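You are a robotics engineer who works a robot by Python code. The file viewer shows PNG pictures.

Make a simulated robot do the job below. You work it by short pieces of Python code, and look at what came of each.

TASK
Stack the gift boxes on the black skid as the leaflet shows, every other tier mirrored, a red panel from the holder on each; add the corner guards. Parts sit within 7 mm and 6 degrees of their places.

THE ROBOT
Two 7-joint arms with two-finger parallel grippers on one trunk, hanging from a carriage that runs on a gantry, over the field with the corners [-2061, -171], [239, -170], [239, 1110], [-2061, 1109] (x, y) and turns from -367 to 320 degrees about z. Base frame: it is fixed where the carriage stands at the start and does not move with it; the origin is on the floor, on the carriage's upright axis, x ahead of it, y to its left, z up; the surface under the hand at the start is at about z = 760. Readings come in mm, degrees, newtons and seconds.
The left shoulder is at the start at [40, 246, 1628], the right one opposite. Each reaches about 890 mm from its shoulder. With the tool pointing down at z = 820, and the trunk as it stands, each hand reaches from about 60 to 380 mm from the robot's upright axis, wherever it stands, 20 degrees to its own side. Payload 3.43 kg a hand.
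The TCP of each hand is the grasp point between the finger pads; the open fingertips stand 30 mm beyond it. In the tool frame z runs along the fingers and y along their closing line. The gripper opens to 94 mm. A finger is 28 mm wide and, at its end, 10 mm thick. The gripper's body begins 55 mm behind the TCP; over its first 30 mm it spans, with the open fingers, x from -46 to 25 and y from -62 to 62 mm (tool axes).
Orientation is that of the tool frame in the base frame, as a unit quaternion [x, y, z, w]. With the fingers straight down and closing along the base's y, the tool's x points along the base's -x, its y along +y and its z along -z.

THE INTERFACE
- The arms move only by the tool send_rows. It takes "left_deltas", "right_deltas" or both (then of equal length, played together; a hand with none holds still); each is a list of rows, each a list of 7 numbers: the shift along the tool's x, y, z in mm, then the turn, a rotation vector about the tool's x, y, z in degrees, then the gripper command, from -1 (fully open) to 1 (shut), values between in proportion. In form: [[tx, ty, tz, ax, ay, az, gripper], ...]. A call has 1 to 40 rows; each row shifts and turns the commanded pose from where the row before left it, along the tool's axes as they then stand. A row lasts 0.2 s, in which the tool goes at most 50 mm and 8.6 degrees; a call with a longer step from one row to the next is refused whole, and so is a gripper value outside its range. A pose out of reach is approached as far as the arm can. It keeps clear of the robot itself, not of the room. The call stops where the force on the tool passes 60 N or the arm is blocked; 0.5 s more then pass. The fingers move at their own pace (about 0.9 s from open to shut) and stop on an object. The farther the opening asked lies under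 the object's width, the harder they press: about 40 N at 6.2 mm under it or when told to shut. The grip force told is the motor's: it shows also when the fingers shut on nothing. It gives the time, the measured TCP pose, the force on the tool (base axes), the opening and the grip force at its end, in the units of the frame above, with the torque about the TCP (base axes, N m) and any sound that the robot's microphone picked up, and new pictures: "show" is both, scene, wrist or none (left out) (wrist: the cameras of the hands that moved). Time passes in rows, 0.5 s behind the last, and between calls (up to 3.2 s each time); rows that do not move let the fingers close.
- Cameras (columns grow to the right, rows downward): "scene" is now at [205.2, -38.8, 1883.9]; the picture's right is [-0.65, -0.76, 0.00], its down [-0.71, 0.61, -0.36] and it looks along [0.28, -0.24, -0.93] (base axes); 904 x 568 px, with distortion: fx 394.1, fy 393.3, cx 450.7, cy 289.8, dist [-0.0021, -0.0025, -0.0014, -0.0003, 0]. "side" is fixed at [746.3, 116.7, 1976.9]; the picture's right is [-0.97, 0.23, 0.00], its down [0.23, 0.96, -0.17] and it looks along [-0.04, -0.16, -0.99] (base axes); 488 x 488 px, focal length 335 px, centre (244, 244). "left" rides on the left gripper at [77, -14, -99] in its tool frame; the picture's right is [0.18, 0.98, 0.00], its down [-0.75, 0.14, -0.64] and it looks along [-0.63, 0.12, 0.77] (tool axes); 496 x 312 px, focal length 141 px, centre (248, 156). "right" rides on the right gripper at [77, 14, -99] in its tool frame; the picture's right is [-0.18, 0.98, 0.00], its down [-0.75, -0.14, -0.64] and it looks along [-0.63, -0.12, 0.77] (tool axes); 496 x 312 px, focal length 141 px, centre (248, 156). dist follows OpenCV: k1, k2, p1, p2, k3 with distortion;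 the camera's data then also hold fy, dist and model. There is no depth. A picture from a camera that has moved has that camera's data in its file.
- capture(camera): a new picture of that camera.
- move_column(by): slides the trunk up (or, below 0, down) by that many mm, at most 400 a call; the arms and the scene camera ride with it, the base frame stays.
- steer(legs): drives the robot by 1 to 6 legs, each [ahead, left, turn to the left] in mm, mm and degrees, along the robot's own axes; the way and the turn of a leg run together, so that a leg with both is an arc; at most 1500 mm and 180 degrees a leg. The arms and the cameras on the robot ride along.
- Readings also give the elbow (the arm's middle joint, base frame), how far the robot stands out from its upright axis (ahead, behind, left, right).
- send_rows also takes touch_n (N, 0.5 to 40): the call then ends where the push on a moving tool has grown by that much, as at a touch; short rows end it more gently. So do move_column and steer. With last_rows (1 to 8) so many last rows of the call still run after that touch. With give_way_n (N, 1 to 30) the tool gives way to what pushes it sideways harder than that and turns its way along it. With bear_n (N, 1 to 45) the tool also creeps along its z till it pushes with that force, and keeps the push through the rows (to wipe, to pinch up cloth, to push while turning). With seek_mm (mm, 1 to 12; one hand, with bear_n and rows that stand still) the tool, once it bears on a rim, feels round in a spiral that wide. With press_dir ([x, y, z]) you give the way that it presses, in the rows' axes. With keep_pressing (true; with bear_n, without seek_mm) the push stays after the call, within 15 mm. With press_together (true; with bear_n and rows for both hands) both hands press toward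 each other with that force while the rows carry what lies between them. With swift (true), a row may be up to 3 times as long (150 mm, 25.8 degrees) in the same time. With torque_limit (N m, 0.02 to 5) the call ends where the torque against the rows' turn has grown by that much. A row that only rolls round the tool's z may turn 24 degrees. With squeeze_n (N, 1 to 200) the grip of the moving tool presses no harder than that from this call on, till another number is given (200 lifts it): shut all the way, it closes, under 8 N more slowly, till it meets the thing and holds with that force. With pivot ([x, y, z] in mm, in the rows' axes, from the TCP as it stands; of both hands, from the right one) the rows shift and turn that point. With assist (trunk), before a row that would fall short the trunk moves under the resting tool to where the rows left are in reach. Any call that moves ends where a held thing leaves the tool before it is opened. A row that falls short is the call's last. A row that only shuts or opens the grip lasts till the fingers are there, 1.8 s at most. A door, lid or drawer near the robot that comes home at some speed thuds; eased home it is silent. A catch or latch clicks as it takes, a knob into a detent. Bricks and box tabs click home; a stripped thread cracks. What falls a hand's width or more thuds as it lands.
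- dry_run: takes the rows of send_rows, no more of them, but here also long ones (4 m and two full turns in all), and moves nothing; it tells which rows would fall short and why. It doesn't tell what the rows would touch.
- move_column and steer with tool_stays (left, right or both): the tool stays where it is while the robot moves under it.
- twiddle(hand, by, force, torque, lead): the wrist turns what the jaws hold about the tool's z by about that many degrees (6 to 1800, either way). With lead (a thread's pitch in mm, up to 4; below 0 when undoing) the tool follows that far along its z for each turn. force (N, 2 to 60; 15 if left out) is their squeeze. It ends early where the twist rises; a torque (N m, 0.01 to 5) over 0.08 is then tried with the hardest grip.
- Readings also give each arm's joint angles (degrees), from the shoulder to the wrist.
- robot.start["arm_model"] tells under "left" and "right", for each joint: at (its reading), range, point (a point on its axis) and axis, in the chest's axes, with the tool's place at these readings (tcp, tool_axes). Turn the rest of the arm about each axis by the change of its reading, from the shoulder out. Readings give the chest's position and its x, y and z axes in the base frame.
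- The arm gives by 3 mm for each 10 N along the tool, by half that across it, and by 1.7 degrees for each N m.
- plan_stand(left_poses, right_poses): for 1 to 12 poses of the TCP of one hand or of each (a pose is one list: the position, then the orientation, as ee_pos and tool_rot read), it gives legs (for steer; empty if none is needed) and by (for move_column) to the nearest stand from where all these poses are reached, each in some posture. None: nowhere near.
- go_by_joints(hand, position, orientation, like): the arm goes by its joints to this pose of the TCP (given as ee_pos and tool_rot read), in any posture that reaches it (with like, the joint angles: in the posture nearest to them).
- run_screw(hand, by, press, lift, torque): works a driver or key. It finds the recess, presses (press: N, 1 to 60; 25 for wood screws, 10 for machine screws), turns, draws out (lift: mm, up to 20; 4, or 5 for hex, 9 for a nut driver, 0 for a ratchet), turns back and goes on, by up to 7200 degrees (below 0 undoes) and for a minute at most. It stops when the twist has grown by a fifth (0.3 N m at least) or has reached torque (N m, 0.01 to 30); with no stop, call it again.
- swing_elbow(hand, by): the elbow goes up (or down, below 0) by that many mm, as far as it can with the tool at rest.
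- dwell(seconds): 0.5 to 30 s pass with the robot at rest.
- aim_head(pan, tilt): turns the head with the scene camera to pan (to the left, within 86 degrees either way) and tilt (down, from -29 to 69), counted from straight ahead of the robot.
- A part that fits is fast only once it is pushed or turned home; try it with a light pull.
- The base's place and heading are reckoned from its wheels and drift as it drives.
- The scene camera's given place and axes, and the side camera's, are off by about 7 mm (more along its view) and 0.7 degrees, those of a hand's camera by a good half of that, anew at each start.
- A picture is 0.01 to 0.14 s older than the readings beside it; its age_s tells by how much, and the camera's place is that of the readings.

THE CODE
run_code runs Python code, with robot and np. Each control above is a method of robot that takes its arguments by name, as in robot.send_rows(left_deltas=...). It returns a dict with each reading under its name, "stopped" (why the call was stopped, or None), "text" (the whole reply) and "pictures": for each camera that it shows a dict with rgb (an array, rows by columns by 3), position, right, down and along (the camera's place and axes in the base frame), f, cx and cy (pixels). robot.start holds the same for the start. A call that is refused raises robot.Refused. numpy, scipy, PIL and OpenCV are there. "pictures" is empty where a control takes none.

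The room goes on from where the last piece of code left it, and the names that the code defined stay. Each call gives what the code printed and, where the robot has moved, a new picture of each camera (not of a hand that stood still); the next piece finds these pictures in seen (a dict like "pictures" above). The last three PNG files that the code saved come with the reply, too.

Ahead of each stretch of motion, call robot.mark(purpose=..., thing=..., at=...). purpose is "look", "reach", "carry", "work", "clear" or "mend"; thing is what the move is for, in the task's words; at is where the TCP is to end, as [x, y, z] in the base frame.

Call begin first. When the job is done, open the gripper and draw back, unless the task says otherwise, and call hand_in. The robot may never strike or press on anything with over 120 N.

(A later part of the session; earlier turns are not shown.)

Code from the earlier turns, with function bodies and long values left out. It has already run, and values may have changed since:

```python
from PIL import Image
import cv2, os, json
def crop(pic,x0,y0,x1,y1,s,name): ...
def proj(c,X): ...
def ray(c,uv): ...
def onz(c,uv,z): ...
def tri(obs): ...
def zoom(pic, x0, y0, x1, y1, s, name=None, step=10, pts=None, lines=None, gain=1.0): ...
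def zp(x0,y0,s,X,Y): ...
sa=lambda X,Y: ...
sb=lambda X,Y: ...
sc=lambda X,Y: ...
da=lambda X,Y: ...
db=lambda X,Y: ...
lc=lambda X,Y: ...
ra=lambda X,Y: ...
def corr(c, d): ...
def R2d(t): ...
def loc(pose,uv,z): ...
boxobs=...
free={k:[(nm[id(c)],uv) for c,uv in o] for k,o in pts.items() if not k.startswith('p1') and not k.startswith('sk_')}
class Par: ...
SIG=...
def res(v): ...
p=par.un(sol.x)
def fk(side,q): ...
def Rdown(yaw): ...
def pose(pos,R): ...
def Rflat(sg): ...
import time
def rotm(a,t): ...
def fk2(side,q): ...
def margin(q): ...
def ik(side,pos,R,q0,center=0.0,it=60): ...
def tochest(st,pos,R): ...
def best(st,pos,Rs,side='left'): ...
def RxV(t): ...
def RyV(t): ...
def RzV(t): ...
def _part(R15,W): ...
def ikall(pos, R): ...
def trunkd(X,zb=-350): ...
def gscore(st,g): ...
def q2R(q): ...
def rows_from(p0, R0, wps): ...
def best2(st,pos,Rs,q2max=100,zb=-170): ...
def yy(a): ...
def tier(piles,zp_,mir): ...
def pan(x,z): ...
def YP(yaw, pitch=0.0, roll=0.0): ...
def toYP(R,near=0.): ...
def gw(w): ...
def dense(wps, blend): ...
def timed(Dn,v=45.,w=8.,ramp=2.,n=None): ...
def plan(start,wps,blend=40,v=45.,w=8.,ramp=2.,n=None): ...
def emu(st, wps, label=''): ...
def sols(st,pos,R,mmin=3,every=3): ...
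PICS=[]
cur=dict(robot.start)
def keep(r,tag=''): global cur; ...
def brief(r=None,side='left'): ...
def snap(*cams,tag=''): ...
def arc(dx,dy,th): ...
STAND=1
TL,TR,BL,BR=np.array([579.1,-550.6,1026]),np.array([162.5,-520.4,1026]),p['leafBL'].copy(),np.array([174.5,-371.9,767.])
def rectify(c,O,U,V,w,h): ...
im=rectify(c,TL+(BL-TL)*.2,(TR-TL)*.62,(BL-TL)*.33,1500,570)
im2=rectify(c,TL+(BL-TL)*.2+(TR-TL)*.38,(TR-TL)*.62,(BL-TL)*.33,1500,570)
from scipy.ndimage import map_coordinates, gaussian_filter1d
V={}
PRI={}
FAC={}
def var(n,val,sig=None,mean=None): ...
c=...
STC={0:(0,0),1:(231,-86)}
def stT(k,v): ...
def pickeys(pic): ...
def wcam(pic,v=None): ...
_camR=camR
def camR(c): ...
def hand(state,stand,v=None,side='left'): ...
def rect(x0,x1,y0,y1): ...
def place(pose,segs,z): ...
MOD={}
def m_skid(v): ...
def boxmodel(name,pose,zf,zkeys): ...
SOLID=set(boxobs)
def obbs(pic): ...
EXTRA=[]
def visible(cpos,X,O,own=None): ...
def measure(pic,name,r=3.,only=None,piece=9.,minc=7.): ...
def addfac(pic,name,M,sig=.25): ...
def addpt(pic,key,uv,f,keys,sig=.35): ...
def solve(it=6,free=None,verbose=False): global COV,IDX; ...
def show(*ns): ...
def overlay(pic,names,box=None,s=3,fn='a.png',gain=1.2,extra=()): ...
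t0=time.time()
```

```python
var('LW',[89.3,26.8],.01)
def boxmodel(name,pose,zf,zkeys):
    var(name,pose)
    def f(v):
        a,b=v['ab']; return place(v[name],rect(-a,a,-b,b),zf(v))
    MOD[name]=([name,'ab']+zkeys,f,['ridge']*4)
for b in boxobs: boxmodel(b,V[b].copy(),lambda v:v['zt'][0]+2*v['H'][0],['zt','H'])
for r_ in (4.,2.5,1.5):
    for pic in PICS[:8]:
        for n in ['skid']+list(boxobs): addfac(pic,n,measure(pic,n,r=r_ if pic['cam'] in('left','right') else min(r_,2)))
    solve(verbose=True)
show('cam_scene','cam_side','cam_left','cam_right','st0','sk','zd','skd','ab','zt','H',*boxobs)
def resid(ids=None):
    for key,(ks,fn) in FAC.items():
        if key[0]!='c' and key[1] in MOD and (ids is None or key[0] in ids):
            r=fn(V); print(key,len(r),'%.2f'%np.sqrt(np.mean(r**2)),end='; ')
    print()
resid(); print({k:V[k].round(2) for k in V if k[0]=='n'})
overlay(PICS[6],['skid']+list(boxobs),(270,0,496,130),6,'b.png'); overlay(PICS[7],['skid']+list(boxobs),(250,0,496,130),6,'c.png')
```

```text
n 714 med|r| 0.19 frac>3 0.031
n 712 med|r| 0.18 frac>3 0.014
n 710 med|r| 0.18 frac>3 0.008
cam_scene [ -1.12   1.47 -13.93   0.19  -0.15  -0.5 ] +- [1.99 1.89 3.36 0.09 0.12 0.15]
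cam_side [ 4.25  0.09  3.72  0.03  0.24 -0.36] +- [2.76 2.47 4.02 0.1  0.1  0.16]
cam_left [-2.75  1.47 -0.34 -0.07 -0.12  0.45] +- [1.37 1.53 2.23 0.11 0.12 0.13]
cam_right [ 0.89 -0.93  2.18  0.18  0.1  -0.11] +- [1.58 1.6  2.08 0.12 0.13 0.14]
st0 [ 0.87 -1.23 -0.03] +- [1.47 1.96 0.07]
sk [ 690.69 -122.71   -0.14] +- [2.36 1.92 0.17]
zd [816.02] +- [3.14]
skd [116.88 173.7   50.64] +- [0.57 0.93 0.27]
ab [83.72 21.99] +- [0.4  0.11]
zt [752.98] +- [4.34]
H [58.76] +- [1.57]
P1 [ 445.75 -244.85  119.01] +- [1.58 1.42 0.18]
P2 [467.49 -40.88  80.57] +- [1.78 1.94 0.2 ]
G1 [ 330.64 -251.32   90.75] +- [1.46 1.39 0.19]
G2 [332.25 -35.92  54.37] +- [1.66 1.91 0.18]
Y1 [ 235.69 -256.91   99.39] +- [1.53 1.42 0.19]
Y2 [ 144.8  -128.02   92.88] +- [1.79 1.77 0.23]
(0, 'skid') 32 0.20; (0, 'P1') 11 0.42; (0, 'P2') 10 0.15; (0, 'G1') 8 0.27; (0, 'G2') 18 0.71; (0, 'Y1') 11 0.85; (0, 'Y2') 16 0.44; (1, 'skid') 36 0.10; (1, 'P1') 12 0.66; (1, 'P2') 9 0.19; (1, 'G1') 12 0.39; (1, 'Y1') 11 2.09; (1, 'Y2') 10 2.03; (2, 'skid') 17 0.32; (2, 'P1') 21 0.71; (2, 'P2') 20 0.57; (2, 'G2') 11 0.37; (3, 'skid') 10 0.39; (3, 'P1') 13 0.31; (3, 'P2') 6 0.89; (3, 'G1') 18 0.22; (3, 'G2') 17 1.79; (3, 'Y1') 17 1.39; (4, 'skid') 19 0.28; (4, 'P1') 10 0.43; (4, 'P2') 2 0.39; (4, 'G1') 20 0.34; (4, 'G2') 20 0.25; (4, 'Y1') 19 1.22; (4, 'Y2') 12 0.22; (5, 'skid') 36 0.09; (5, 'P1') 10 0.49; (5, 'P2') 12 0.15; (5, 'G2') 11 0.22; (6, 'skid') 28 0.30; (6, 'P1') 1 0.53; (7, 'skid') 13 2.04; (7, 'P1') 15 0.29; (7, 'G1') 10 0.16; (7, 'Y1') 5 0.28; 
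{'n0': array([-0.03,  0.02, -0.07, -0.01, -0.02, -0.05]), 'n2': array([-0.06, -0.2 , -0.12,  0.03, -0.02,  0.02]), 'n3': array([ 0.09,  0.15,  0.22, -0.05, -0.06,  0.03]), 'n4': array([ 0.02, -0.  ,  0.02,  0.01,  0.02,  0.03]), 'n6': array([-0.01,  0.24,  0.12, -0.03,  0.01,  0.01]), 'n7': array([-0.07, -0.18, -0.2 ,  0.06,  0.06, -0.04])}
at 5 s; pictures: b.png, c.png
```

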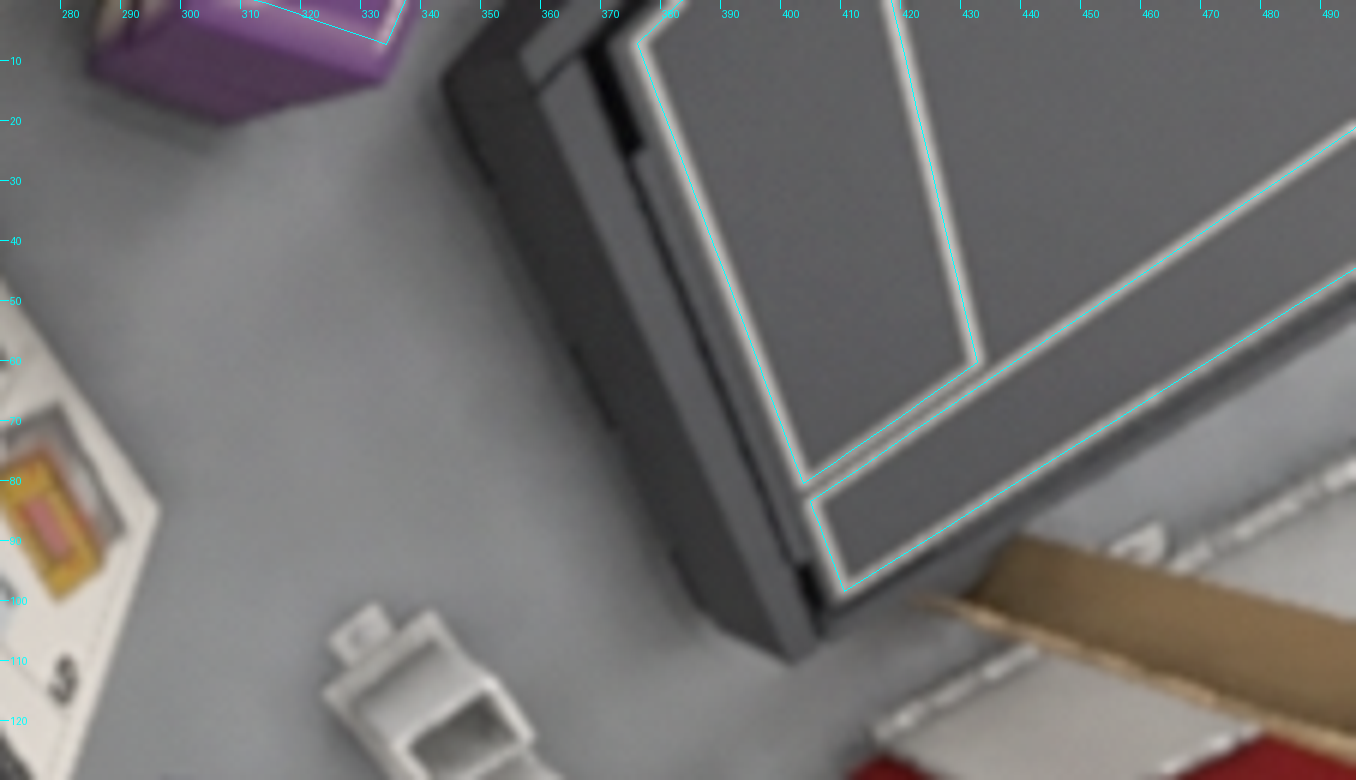

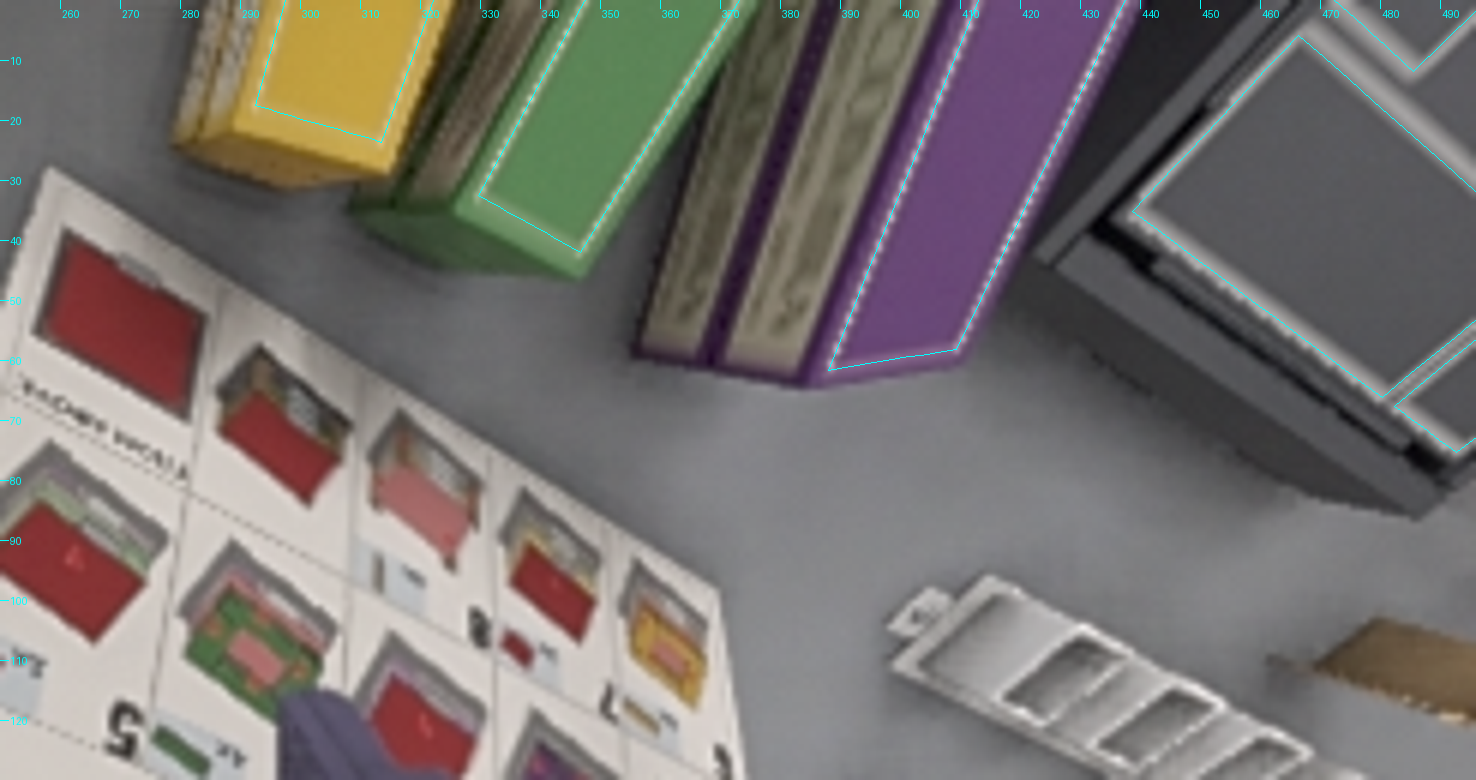

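```python
print('wall foot',onz(wcam(PICS[1]),[(2,217),(70,213.5)],0))
YAW={'left':-59.,'right':-59.}; GRIP={'left':-1.,'right':-1.}
def now(side='left'):
    t,R=hand(cur,STAND,side=side); y=toYP(R,YAW[side]); return np.r_[t,y,GRIP[side]]
def chest2w(v):
    Rs,ts=stT(STAND,V['st%d'%STAND]); return Rs@(np.array(cur['chest axes']).T@np.array(v,float)+cur['chest position'])+ts
def W(x,y,z,yaw,g=None,pitch=0.,roll=0.): return [x,y,z,yaw,pitch,roll,GRIP['left'] if g is None else g]
def go(wps,side='left',dry=False,tag='',blend=40,v=45.,w=8.,ramp=2.,n=None,tail=0,quiet=False,**kw):
    rows,T=plan(now(side),wps,blend,v,w,ramp,n)
    rows+=[[0.]*6+[rows[-1][6]]]*tail
    if dry:
        r=robot.dry_run(**{side+'_deltas':rows}); print('dry',len(rows),'rows:',r['text']); return bool(r.get('every row is in reach') is not None or 'every row is in reach' in r['text'])
    r=keep(robot.send_rows(**{side+'_deltas':rows},**kw),tag)
    YAW[side]=T[-1][3] if not r['stopped'] else T[np.argmin(np.linalg.norm(T[:,:3]-hand(r,STAND,side=side)[0],axis=1))][3]; GRIP[side]=float(T[-1][6])
    if not quiet: brief(r,side)
    extra=[l for l in r['text'].split('\n') if not l.startswith(('time_s','left_','right_','trunk travel','robot x','stands out','chest','head pan'))]
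    if extra: print('   >>',extra)
    return r
hd=toYP(hand(cur,STAND,side='right')[1],-59)[0]
park=list(chest2w([294,-255,-190]))+[hd,0,-120,-1]
rr,Tr=plan(now('right'),[list(chest2w([320,-250,-340]))+[hd,0,-60,-1],park],blend=100); print(len(rr))
rl,Tl=plan(now('left'),[W(V['P1'][0],V['P1'][1],1085,V['P1'][2]-180,gw(76))],n=len(rr))
print(robot.dry_run(left_deltas=rl,right_deltas=rr)['text']); print(Tr[::3].round())
```

```text
wall foot [[2042.87 -705.47    0.  ]
 [1640.49 -634.58    0.  ]]
18
right hand would fall short: row 9, 10 (row 9: joint 4, 5 at its end (1 is at the shoulder); short by 19.0 mm and 7.0 degrees; another posture of the arm reaches the last pose; with assist the robot looks for a place from which the rows are in reach)
[[ 186. -476. 1157.  -59.   -0.   -2.   -1.]
 [ 185. -481. 1204.  -59.   -0.  -22.   -1.]
 [ 183. -484. 1256.  -59.   -0.  -45.   -1.]
 [ 179. -483. 1309.  -59.   -0.  -67.   -1.]
 [ 174. -480. 1364.  -59.   -0.  -90.   -1.]
 [ 167. -473. 1420.  -59.    0. -112.   -1.]]
at 5 s; pictures: scene, side
```

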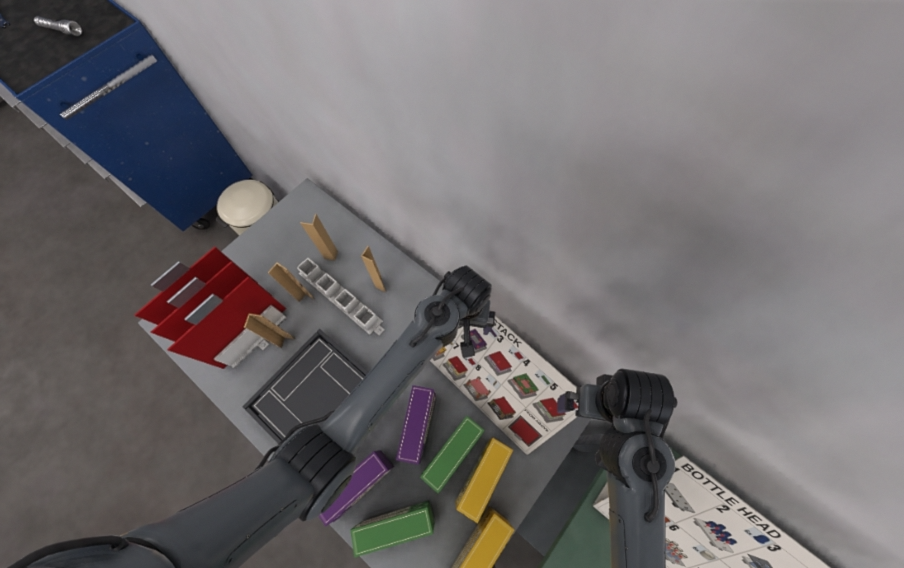

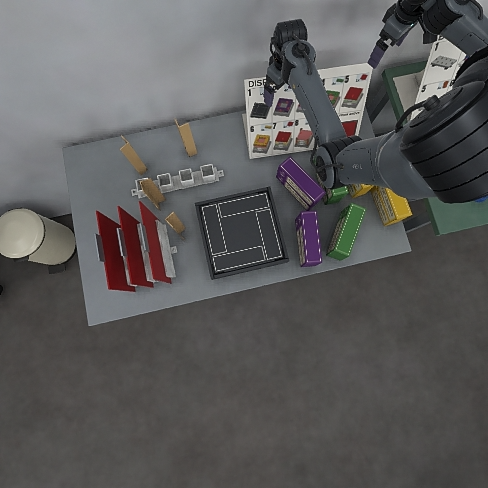

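```python
wp=[]
for u in (.25,.5,.75,1.):
    a=np.radians(120*u); wr=np.array([310,-240,-285])*(1-u)+np.array([150,-250,-305])*u
    wp.append(list(chest2w(wr+190*np.array([np.sin(a),0,-np.cos(a)])))+[hd,0,-120*u,-1])
rr,Tr=plan(now('right'),wp,blend=100)
rl,Tl=plan(now('left'),[W(V['P1'][0],V['P1'][1],1090,V['P1'][2]-180,gw(76))],n=len(rr))
d=robot.dry_run(left_deltas=rl,right_deltas=rr)['text']; print(len(rr),d,Tr[:,1].min())
if 'every row' in d:
    robot.mark(purpose='reach',thing='purple gift box',at=[446,-245,935])
    r=keep(robot.send_rows(left_deltas=rl,right_deltas=rr),'park'); GRIP['left']=gw(76); brief(); brief(side='right')
    a=snap('left','scene','side',tag='over P1 high')
    r=keep(robot.move_column(by=-155),'col'); brief(); brief(side='right'); print(r['stands out'])
    a+=snap('left','scene','side',tag='over P1')
```

```text
18 every row is in reach -547.2107785121004
t 8.9 stop: None | pos [ 445.2 -245.5 1090.9] ypr [-61.18   0.3   -0.17] w 75.8 gf 0.2 F [1.1, -0.2, 0.3] T [0.0, 0.01, 0.0] 
   q [-20.6, 13.0, -31.4, 115.1, -3.6, -90.7, 35.1] chest [231.7, -86.8, 1628.3]
t 8.9 stop: None | pos [ 178.3 -484.6 1416.6] ypr [ -59.      0.19 -119.97] w 93.8 gf 0.1 F [-0.6, 0.0, -0.1] T [0.04, 0.0, -0.03] 
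   q [-51.6, 0.9, 0.4, 135.3, 1.0, 36.1, 0.9] chest [231.7, -86.8, 1628.3]
t 11.3 stop: None | pos [ 445.2 -244.5  936.1] ypr [-61.18   0.3   -0.17] w 75.8 gf 0.0 F [-0.1, -0.9, -0.4] T [0.03, -0.03, 0.02] 
   q [-20.6, 12.9, -31.4, 115.2, -3.8, -90.7, 35.2] chest [232.8, -85.8, 1472.6]
t 11.3 stop: None | pos [ 179.6 -484.3 1262.8] ypr [ -58.94    0.29 -119.79] w 93.8 gf 0.0 F [-0.9, -0.6, 0.7] T [0.0, 0.02, 0.01] 
   q [-51.6, 0.4, 0.7, 135.4, 0.4, 36.0, 0.8] chest [232.8, -85.8, 1472.6]
[348.0, 273.0, 378.0, 313.0]
at 11 s; pictures: scene, right, left, side
```

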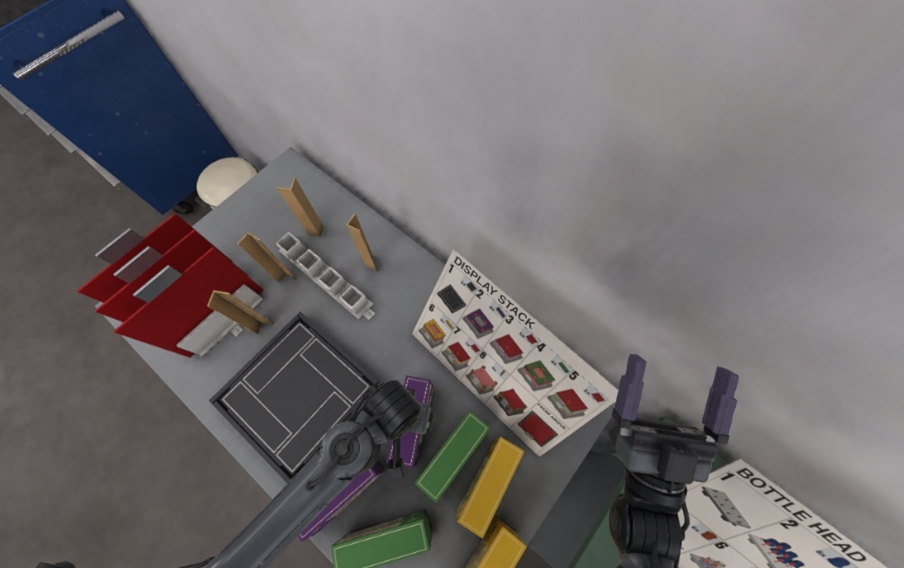

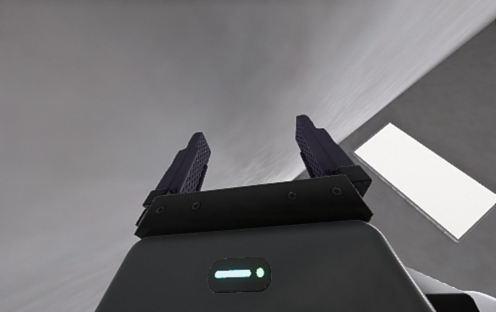

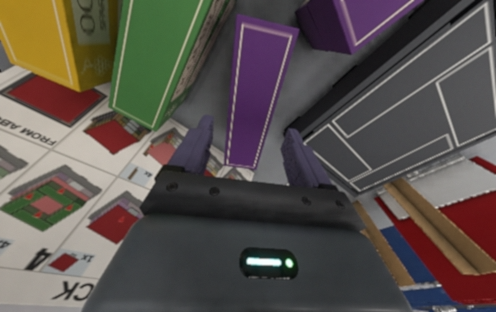

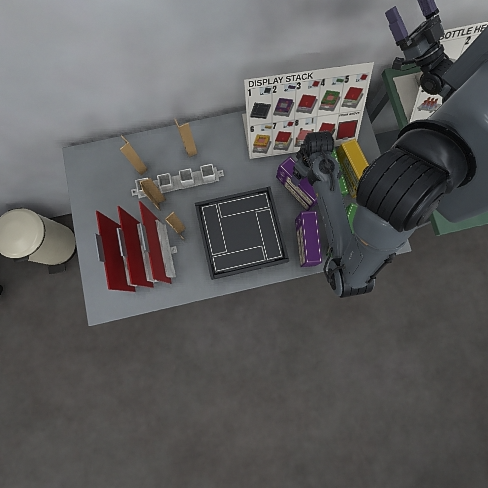

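```python
def update(pics,names,rs=(4.,2.,1.5),verbose=True):
    for r_ in rs:
        for pic in pics:
            for n in names: addfac(pic,n,measure(pic,n,r=r_ if pic['cam'] in('left','right') else min(r_,2)))
        solve(verbose=verbose and r_==rs[-1])
t0=time.time()
update(a,['skid']+list(boxobs))
show('cam_scene','cam_side','cam_left','st0','sk','zd','skd','ab','zt','H',*boxobs); resid([x['id'] for x in a]); print(time.time()-t0)
print({k:V[k].round(2) for k in V if k[0]=='n'})
overlay(a[3],['skid']+list(boxobs),None,3,'a.png'); overlay(a[0],['skid']+list(boxobs),None,3,'b.png')
```

```text
n 1266 med|r| 0.14 frac>3 0.007
cam_scene [ -0.29   2.07 -15.15   0.21  -0.23  -0.6 ] +- [1.62 1.58 2.33 0.07 0.09 0.12]
cam_side [ 3.91  1.04  1.95 -0.01  0.25 -0.48] +- [2.13 2.14 2.48 0.09 0.09 0.13]
cam_left [-1.37  1.71 -0.68 -0.12 -0.09  0.32] +- [1.07 1.44 1.94 0.06 0.09 0.1 ]
st0 [-0.14 -1.49  0.01] +- [1.17 1.38 0.06]
sk [ 690.35 -120.92    0.  ] +- [1.33 1.31 0.13]
zd [815.8] +- [2.2]
skd [117.   174.88  50.64] +- [0.22 0.38 0.11]
ab [83.82 21.99] +- [0.16 0.04]
zt [753.51] +- [3.56]
H [58.24] +- [1.49]
P1 [ 445.36 -244.14  119.17] +- [1.2  1.17 0.14]
P2 [466.54 -39.77  80.7 ] +- [1.25 1.2  0.16]
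G1 [ 330.04 -250.98   90.93] +- [1.2  1.19 0.13]
G2 [331.12 -35.05  54.53] +- [1.25 1.22 0.14]
Y1 [ 234.95 -256.44   99.53] +- [1.25 1.24 0.14]
Y2 [ 143.61 -127.66   92.98] +- [1.31 1.35 0.18]
(8, 'skid') 50 0.17; (8, 'P1') 19 0.77; (8, 'P2') 10 1.17; (8, 'G1') 17 0.17; (8, 'Y1') 11 0.64; (9, 'skid') 29 0.25; (9, 'P1') 1 0.14; (9, 'G1') 20 0.34; (9, 'G2') 20 0.23; (9, 'Y1') 18 0.31; (9, 'Y2') 12 0.21; (10, 'skid') 36 0.10; (10, 'P1') 12 0.65; (10, 'P2') 12 0.11; (10, 'G2') 2 0.30; (11, 'skid') 57 0.29; (11, 'P1') 22 0.24; (11, 'P2') 10 0.28; (11, 'G1') 20 0.44; (11, 'Y1') 16 0.50; (12, 'skid') 46 0.19; (12, 'P1') 1 0.35; (12, 'G1') 20 0.23; (12, 'G2') 16 0.29; (12, 'Y1') 20 0.32; (12, 'Y2') 8 2.58; (13, 'skid') 36 0.10; (13, 'P1') 3 0.39; (13, 'P2') 8 0.17; (13, 'Y1') 4 2.37; 
16.240164279937744
{'n0': array([-0.05,  0.01, -0.04, -0.01, -0.03, -0.04]), 'n2': array([-0.17, -0.49,  0.08,  0.04,  0.  ,  0.04]), 'n3': array([ 0.2 ,  0.2 ,  0.19, -0.06, -0.04,  0.04]), 'n4': array([ 0.04, -0.01, -0.03,  0.  ,  0.01,  0.01]), 'n6': array([ 0.02,  0.1 ,  0.05,  0.01,  0.04, -0.03]), 'n7': array([-0.2 , -0.25, -0.17,  0.06,  0.06, -0.05]), 'n8': array([-0.15,  0.61, -0.05, -0.04, -0.1 , -0.03]), 'n9': array([ 0.01, -0.02, -0.05,  0.  ,  0.01,  0.02]), 'n11': array([ 0.26, -0.17, -0.08, -0.02,  0.05,  0.05]), 'n12': array([ 0.01,  0.04,  0.07,  0.01,  0.  , -0.01])}
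at 11 s; pictures: a.png, b.png
```

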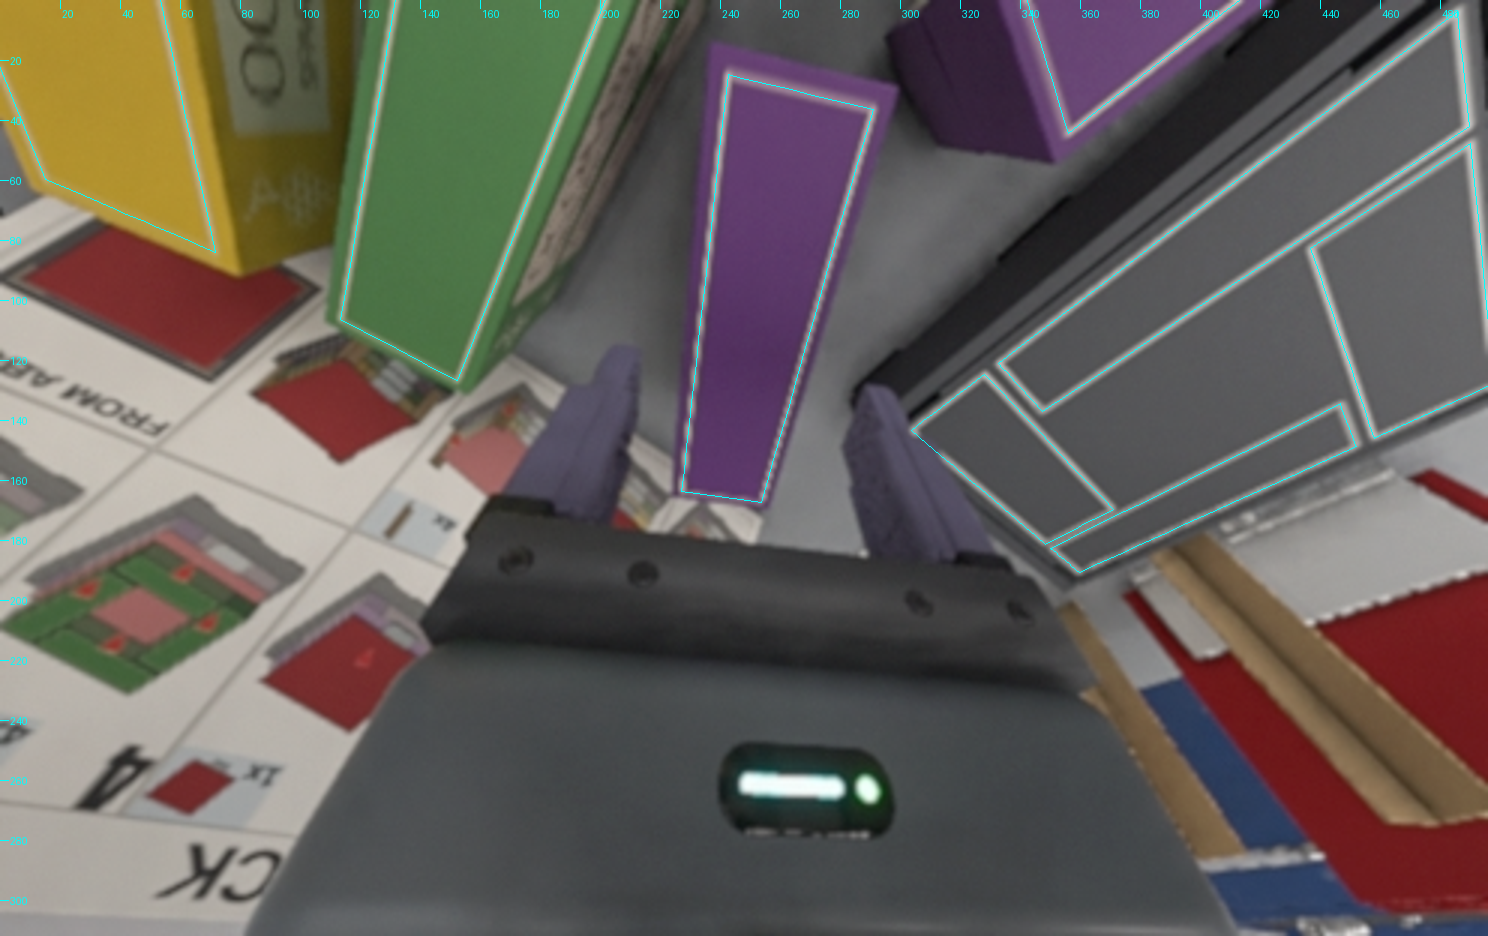

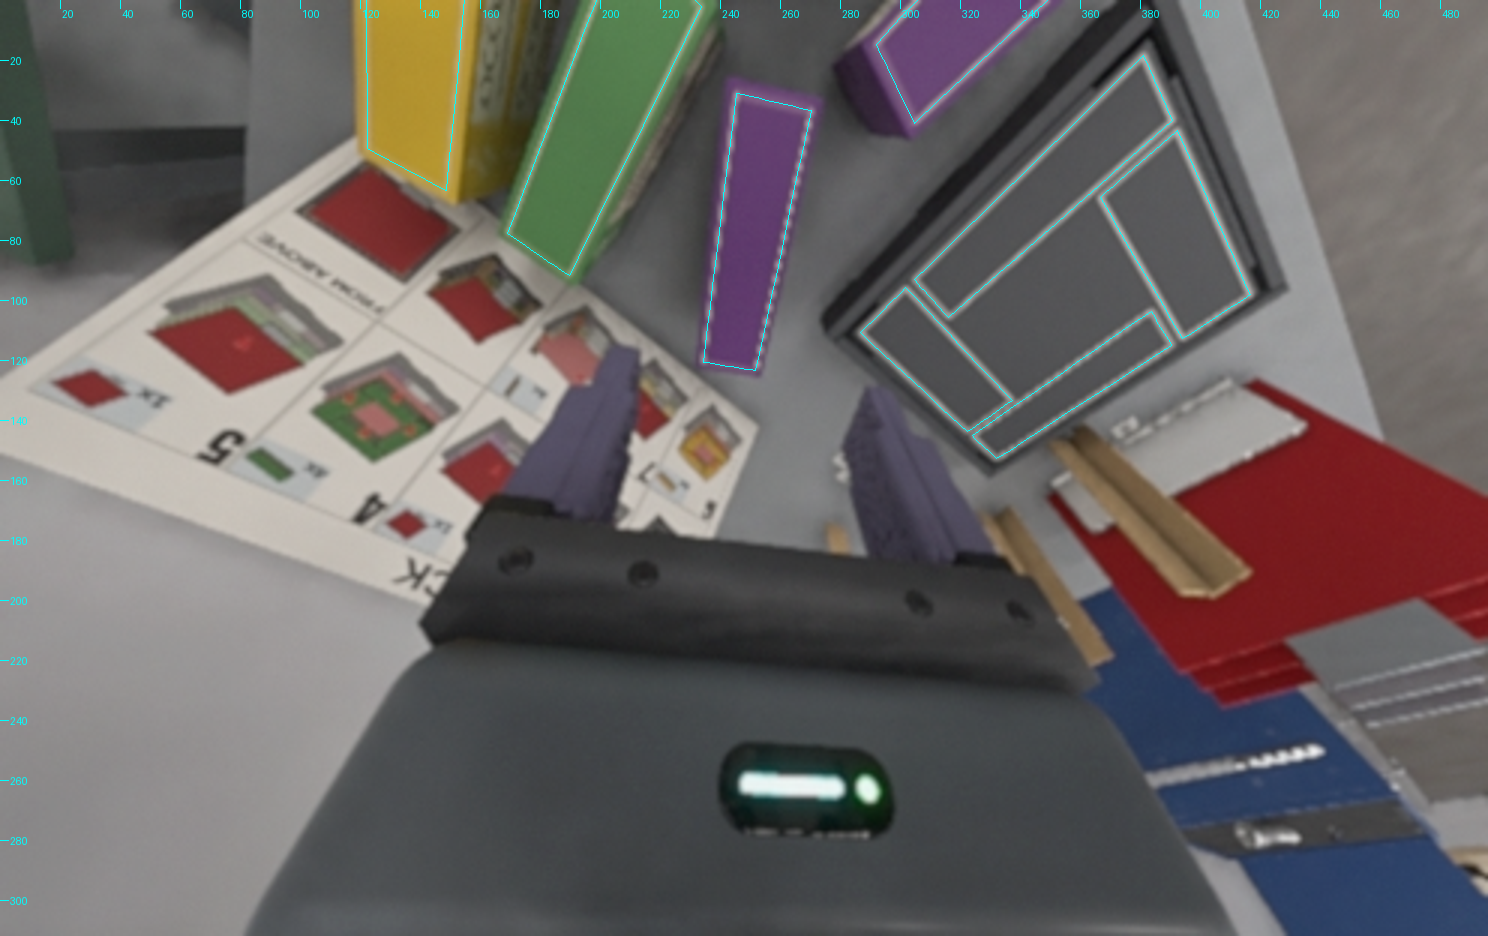

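```python
def send(rows,tag='',side='left',**kw):
    r=keep(robot.send_rows(**{side+'_deltas':[[float(x) for x in row] for row in rows]},**kw),tag); GRIP[side]=float(rows[-1][6]); brief(r,side)
    extra=[l for l in r['text'].split('\n') if not l.startswith(('time_s','left_','right_','trunk travel','robot x','stands out','chest','head pan'))]
    if extra: print('   >>',extra)
    return r
def nearyaw(a,ref,mod=180): return ref+(a-ref+mod/2)%mod-mod/2
def grasp(x,y,z,yaw,sq=20,pitch=0.,v=35,ramp=1.5):
    rows,T=plan(now(),[W(x,y,z,yaw,pitch=pitch)],v=v,ramp=ramp); YAW['left']=yaw
    return send(rows+[[0]*6+[GRIP['left']]]+[[0]*6+[1.]],'grasp',squeeze_n=sq)
x,y,th=V['P1']; zt_=V['zt'][0]+2*V['H'][0]
robot.mark(purpose='reach',thing='purple gift box',at=[float(x),float(y),float(zt_-6)])
grasp(x,y,zt_-6,th-180)
g1p=snap('left',tag='grip P1 top')
overlay(g1p,['skid']+list(boxobs),None,3,'a.png')
```

```text
t 13.7 stop: None | pos [ 444.1 -244.6  863.3] ypr [-60.77  -0.26   0.02] w 60.6 gf 17.1 F [0.6, -0.4, 0.3] T [0.21, 0.07, -0.09] 
   q [-17.9, 13.2, -33.6, 102.0, -2.6, -80.0, 36.7] chest [232.9, -85.8, 1472.5]
   >> ["left joints allow a turn about the tool's z of: [350.0, -150.0]"]
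at 14 s; pictures: scene, left, side, a.png
```

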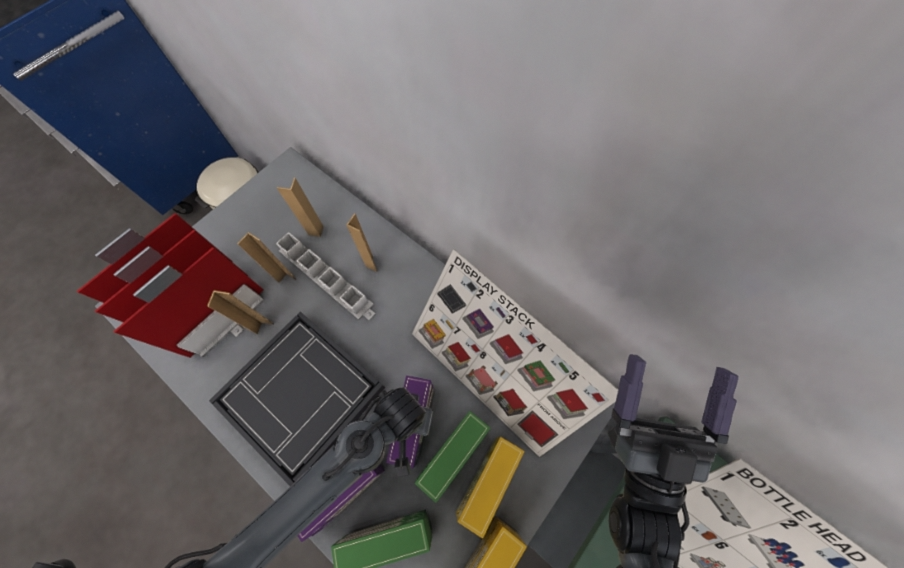

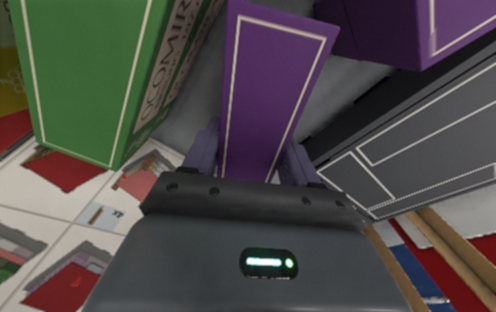

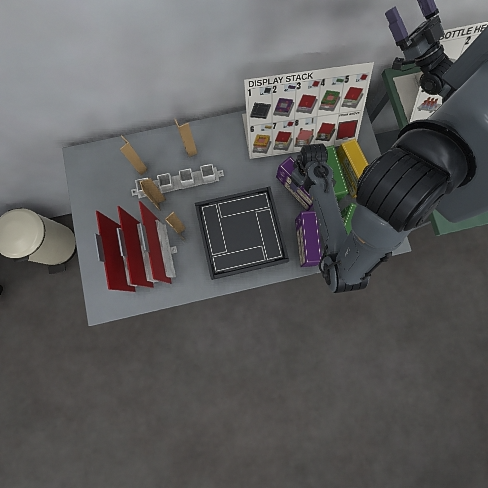

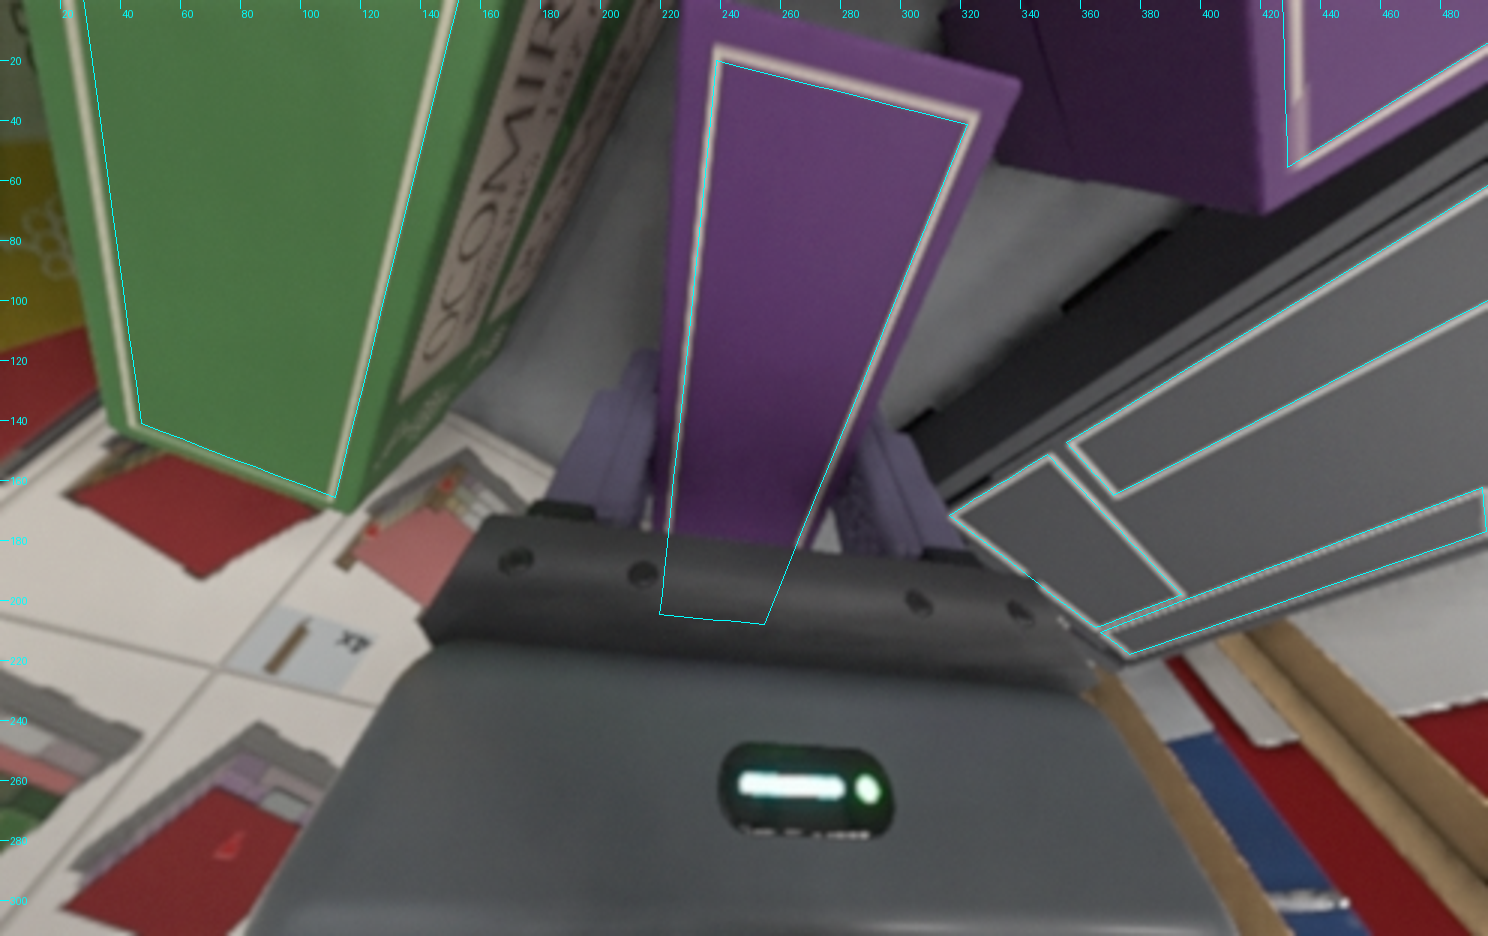

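```python
r=robot.capture(camera='left'); print(r.keys()); print(r['text'])
g2p=snap('left',tag='grip P1 top b'); print(g1p['age_s'],g2p['age_s'],np.abs(g1p['rgb'].astype(float)-g2p['rgb']).mean())
update([g2p],['skid','G1','P2'],rs=(6,3,2))
show('cam_left','sk','zd','skd','ab','zt','H',*boxobs); resid(); print({k:V[k].round(2) for k in V if k[0]=='n'})
overlay(g2p,['skid']+list(boxobs),None,3,'a.png'); zoom(g2p,160,90,340,200,8,'b.png',gain=1.5)
```

```text
dict_keys(['stopped', 'text', 'taken', 'pictures'])
taken
0.086 0.086 1.8409261269644335
n 1341 med|r| 0.14 frac>3 0.007
cam_left [-1.25  1.92 -0.77 -0.1  -0.06  0.32] +- [1.06 1.44 1.93 0.05 0.09 0.09]
sk [ 689.69 -120.91    0.01] +- [1.29 1.29 0.13]
zd [817.21] +- [2.14]
skd [116.69 174.33  50.52] +- [0.19 0.32 0.1 ]
ab [83.61 21.94] +- [0.14 0.04]
zt [755.1] +- [3.51]
H [58.03] +- [1.48]
P1 [ 445.37 -243.88  119.18] +- [1.19 1.17 0.14]
P2 [466.46 -40.04  80.73] +- [1.23 1.18 0.15]
G1 [ 330.34 -250.7    90.92] +- [1.19 1.18 0.13]
G2 [331.39 -35.33  54.54] +- [1.24 1.2  0.14]
Y1 [ 235.5  -256.17   99.55] +- [1.23 1.24 0.14]
Y2 [ 144.35 -127.75   93.  ] +- [1.28 1.34 0.18]
(0, 'skid') 32 0.16; (0, 'P1') 11 0.43; (0, 'P2') 10 0.17; (0, 'G1') 8 0.34; (0, 'G2') 18 0.72; (0, 'Y1') 11 0.84; (0, 'Y2') 16 0.43; (1, 'skid') 36 0.10; (1, 'P1') 12 0.67; (1, 'P2') 9 0.20; (1, 'G1') 12 0.44; (1, 'Y1') 11 2.07; (1, 'Y2') 10 2.16; (2, 'skid') 17 0.30; (2, 'P1') 21 0.63; (2, 'P2') 20 0.50; (2, 'G2') 11 0.35; (3, 'skid') 10 0.42; (3, 'P1') 13 0.32; (3, 'P2') 6 0.88; (3, 'G1') 18 0.23; (3, 'G2') 17 1.99; (3, 'Y1') 17 1.52; (4, 'skid') 19 0.25; (4, 'P1') 10 0.53; (4, 'P2') 2 0.36; (4, 'G1') 20 0.38; (4, 'G2') 20 0.22; (4, 'Y1') 19 1.31; (4, 'Y2') 12 0.26; (5, 'skid') 36 0.09; (5, 'P1') 10 0.48; (5, 'P2') 12 0.16; (5, 'G2') 11 0.18; (6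, 'skid') 28 0.29; (6, 'P1') 1 0.74; (7, 'skid') 13 2.01; (7, 'P1') 15 0.44; (7, 'G1') 10 0.30; (7, 'Y1') 5 0.72; (8, 'skid') 50 0.16; (8, 'P1') 19 0.77; (8, 'P2') 10 1.20; (8, 'G1') 17 0.19; (8, 'Y1') 11 0.67; (9, 'skid') 29 0.24; (9, 'P1') 1 0.12; (9, 'G1') 20 0.33; (9, 'G2') 20 0.22; (9, 'Y1') 18 0.32; (9, 'Y2') 12 0.20; (10, 'skid') 36 0.09; (10, 'P1') 12 0.65; (10, 'P2') 12 0.11; (10, 'G2') 2 0.29; (11, 'skid') 57 0.32; (11, 'P1') 22 0.24; (11, 'P2') 10 0.21; (11, 'G1') 20 0.47; (11, 'Y1') 16 0.52; (12, 'skid') 46 0.19; (12, 'P1') 1 0.29; (12, 'G1') 20 0.21; (12, 'G2') 16 0.30; (12, 'Y1') 20 0.33; (12, 'Y2') 8 2.60; (13, 'skid') 36 0.10; (13, 'P1') 3 0.40; (13, 'P2') 8 0.16; (13, 'Y1') 4 2.35; (15, 'skid') 42 0.18; (15, 'G1') 22 0.12; (15, 'P2') 11 0.58; 
{'n0': array([-0.07, -0.  , -0.02, -0.01, -0.03, -0.04]), 'n2': array([-0.12, -0.44, -0.13,  0.04, -0.01,  0.03]), 'n3': array([ 0.19,  0.28,  0.25, -0.07, -0.05,  0.04]), 'n4': array([0.02, 0.02, 0.04, 0.  , 0.01, 0.01]), 'n6': array([ 0.12, -0.02, -0.13,  0.04,  0.06, -0.03]), 'n7': array([-0.16, -0.32, -0.23,  0.08,  0.07, -0.05]), 'n8': array([-0.19,  0.68, -0.17, -0.04, -0.11, -0.03]), 'n9': array([-0.01,  0.  ,  0.02,  0.  ,  0.02,  0.02]), 'n11': array([ 0.24,  0.14, -0.55, -0.03,  0.05,  0.05]), 'n12': array([ 0.06,  0.01, -0.09,  0.01, -0.  , -0.  ]), 'n14': array([0., 0., 0., 0., 0., 0.]), 'n15': array([-0.09, -0.31,  0.97, -0.02,  0.01,  0.  ])}
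at 14 s; pictures: a.png, b.png
```

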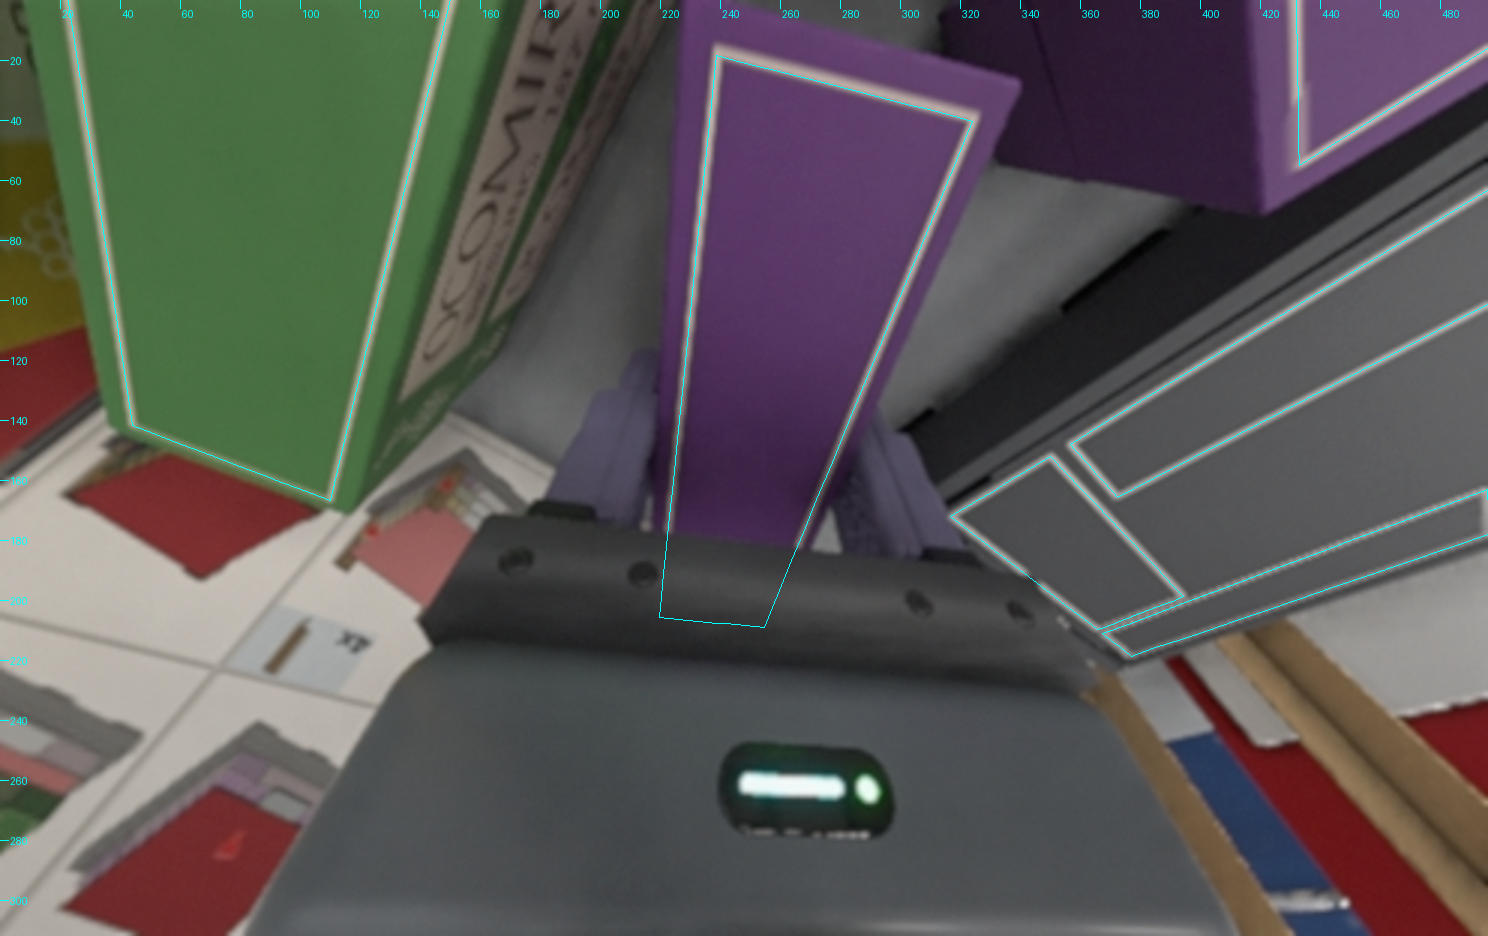

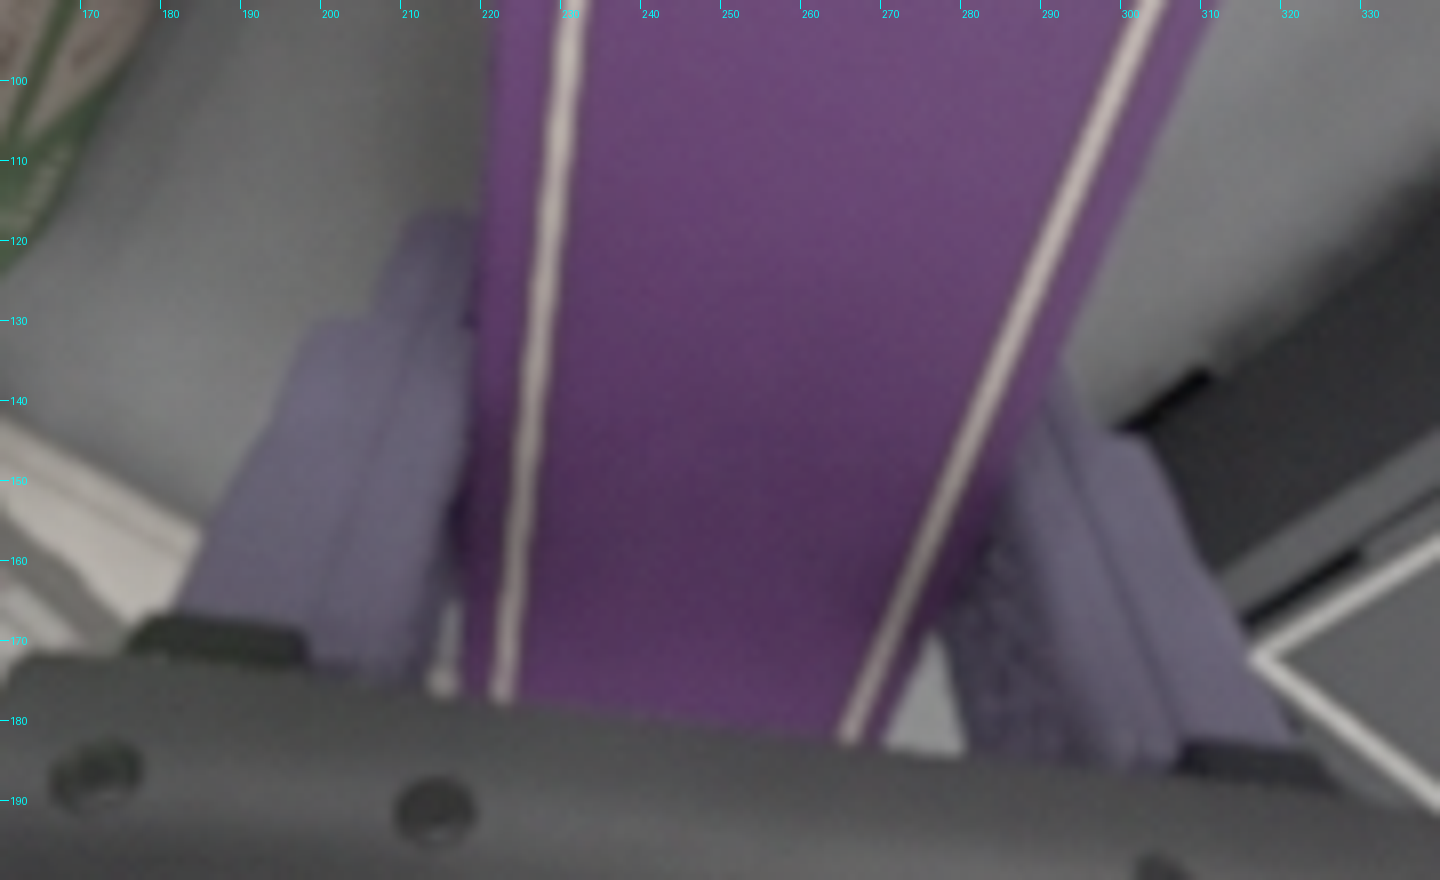

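```python
c=wcam(g2p); ztop=V['zt'][0]+2*V['H'][0]
def inframe(X,pose): return (np.atleast_2d(X)[:,:2]-np.array(pose[:2]))@R2d(pose[2])
print('P1 outer',inframe(onz(c,[(221.8,92),(219.5,128),(312.5,92),(293,135),(340.3,26.7),(260,4)],ztop),V['P1']))
print('G1 outer',inframe(onz(c,[(36.7,142),(117,171.5),(13.5,2)],ztop),V['G1']))
print('P2 outer',inframe(onz(c,[(420.5,71.5)],ztop),V['P2']))
# heights: lower corner of P2 and the seam between its two boxes
Xc=onz(c,[(420.5,71.5)],ztop)[0]
for z in (ztop-50,ztop-55,ztop-60,ztop-100,ztop-110,ztop-120): print(round(ztop-z),proj(c,[Xc[0],Xc[1],z]))
zoom(g2p,300,0,460,100,9,'b.png',gain=2.2)
t,R=hand(cur,1); print('tool pts',[(np.round(proj(c,t+R@[14,s*30.3,z])[0],1)) for s in (-1,1) for z in (30,0,-30)])
```

```text
P1 outer [[ 49.24  27.81]
 [ 23.77  27.89]
 [ 59.39 -27.75]
 [ 27.75 -27.71]
 [ 89.74 -26.91]
 [ 90.01  13.27]]
G1 outer [[-87.35  26.56]
 [-86.83 -27.9 ]
 [  9.76  25.21]]
P2 outer [[-89.2  -27.22]]
50 [[364.81  60.58]]
55 [[361.14  59.86]]
60 [[357.7   59.19]]
100 [[336.19  54.97]]
110 [[332.06  54.16]]
120 [[328.29  53.42]]
tool pts [array([220.9, 117.1]), array([215.6, 133. ]), array([207.5, 156.6]), array([279.9, 127.1]), array([285.9, 143.9]), array([294.7, 168.4])]
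at 14 s; pictures: b.png
```

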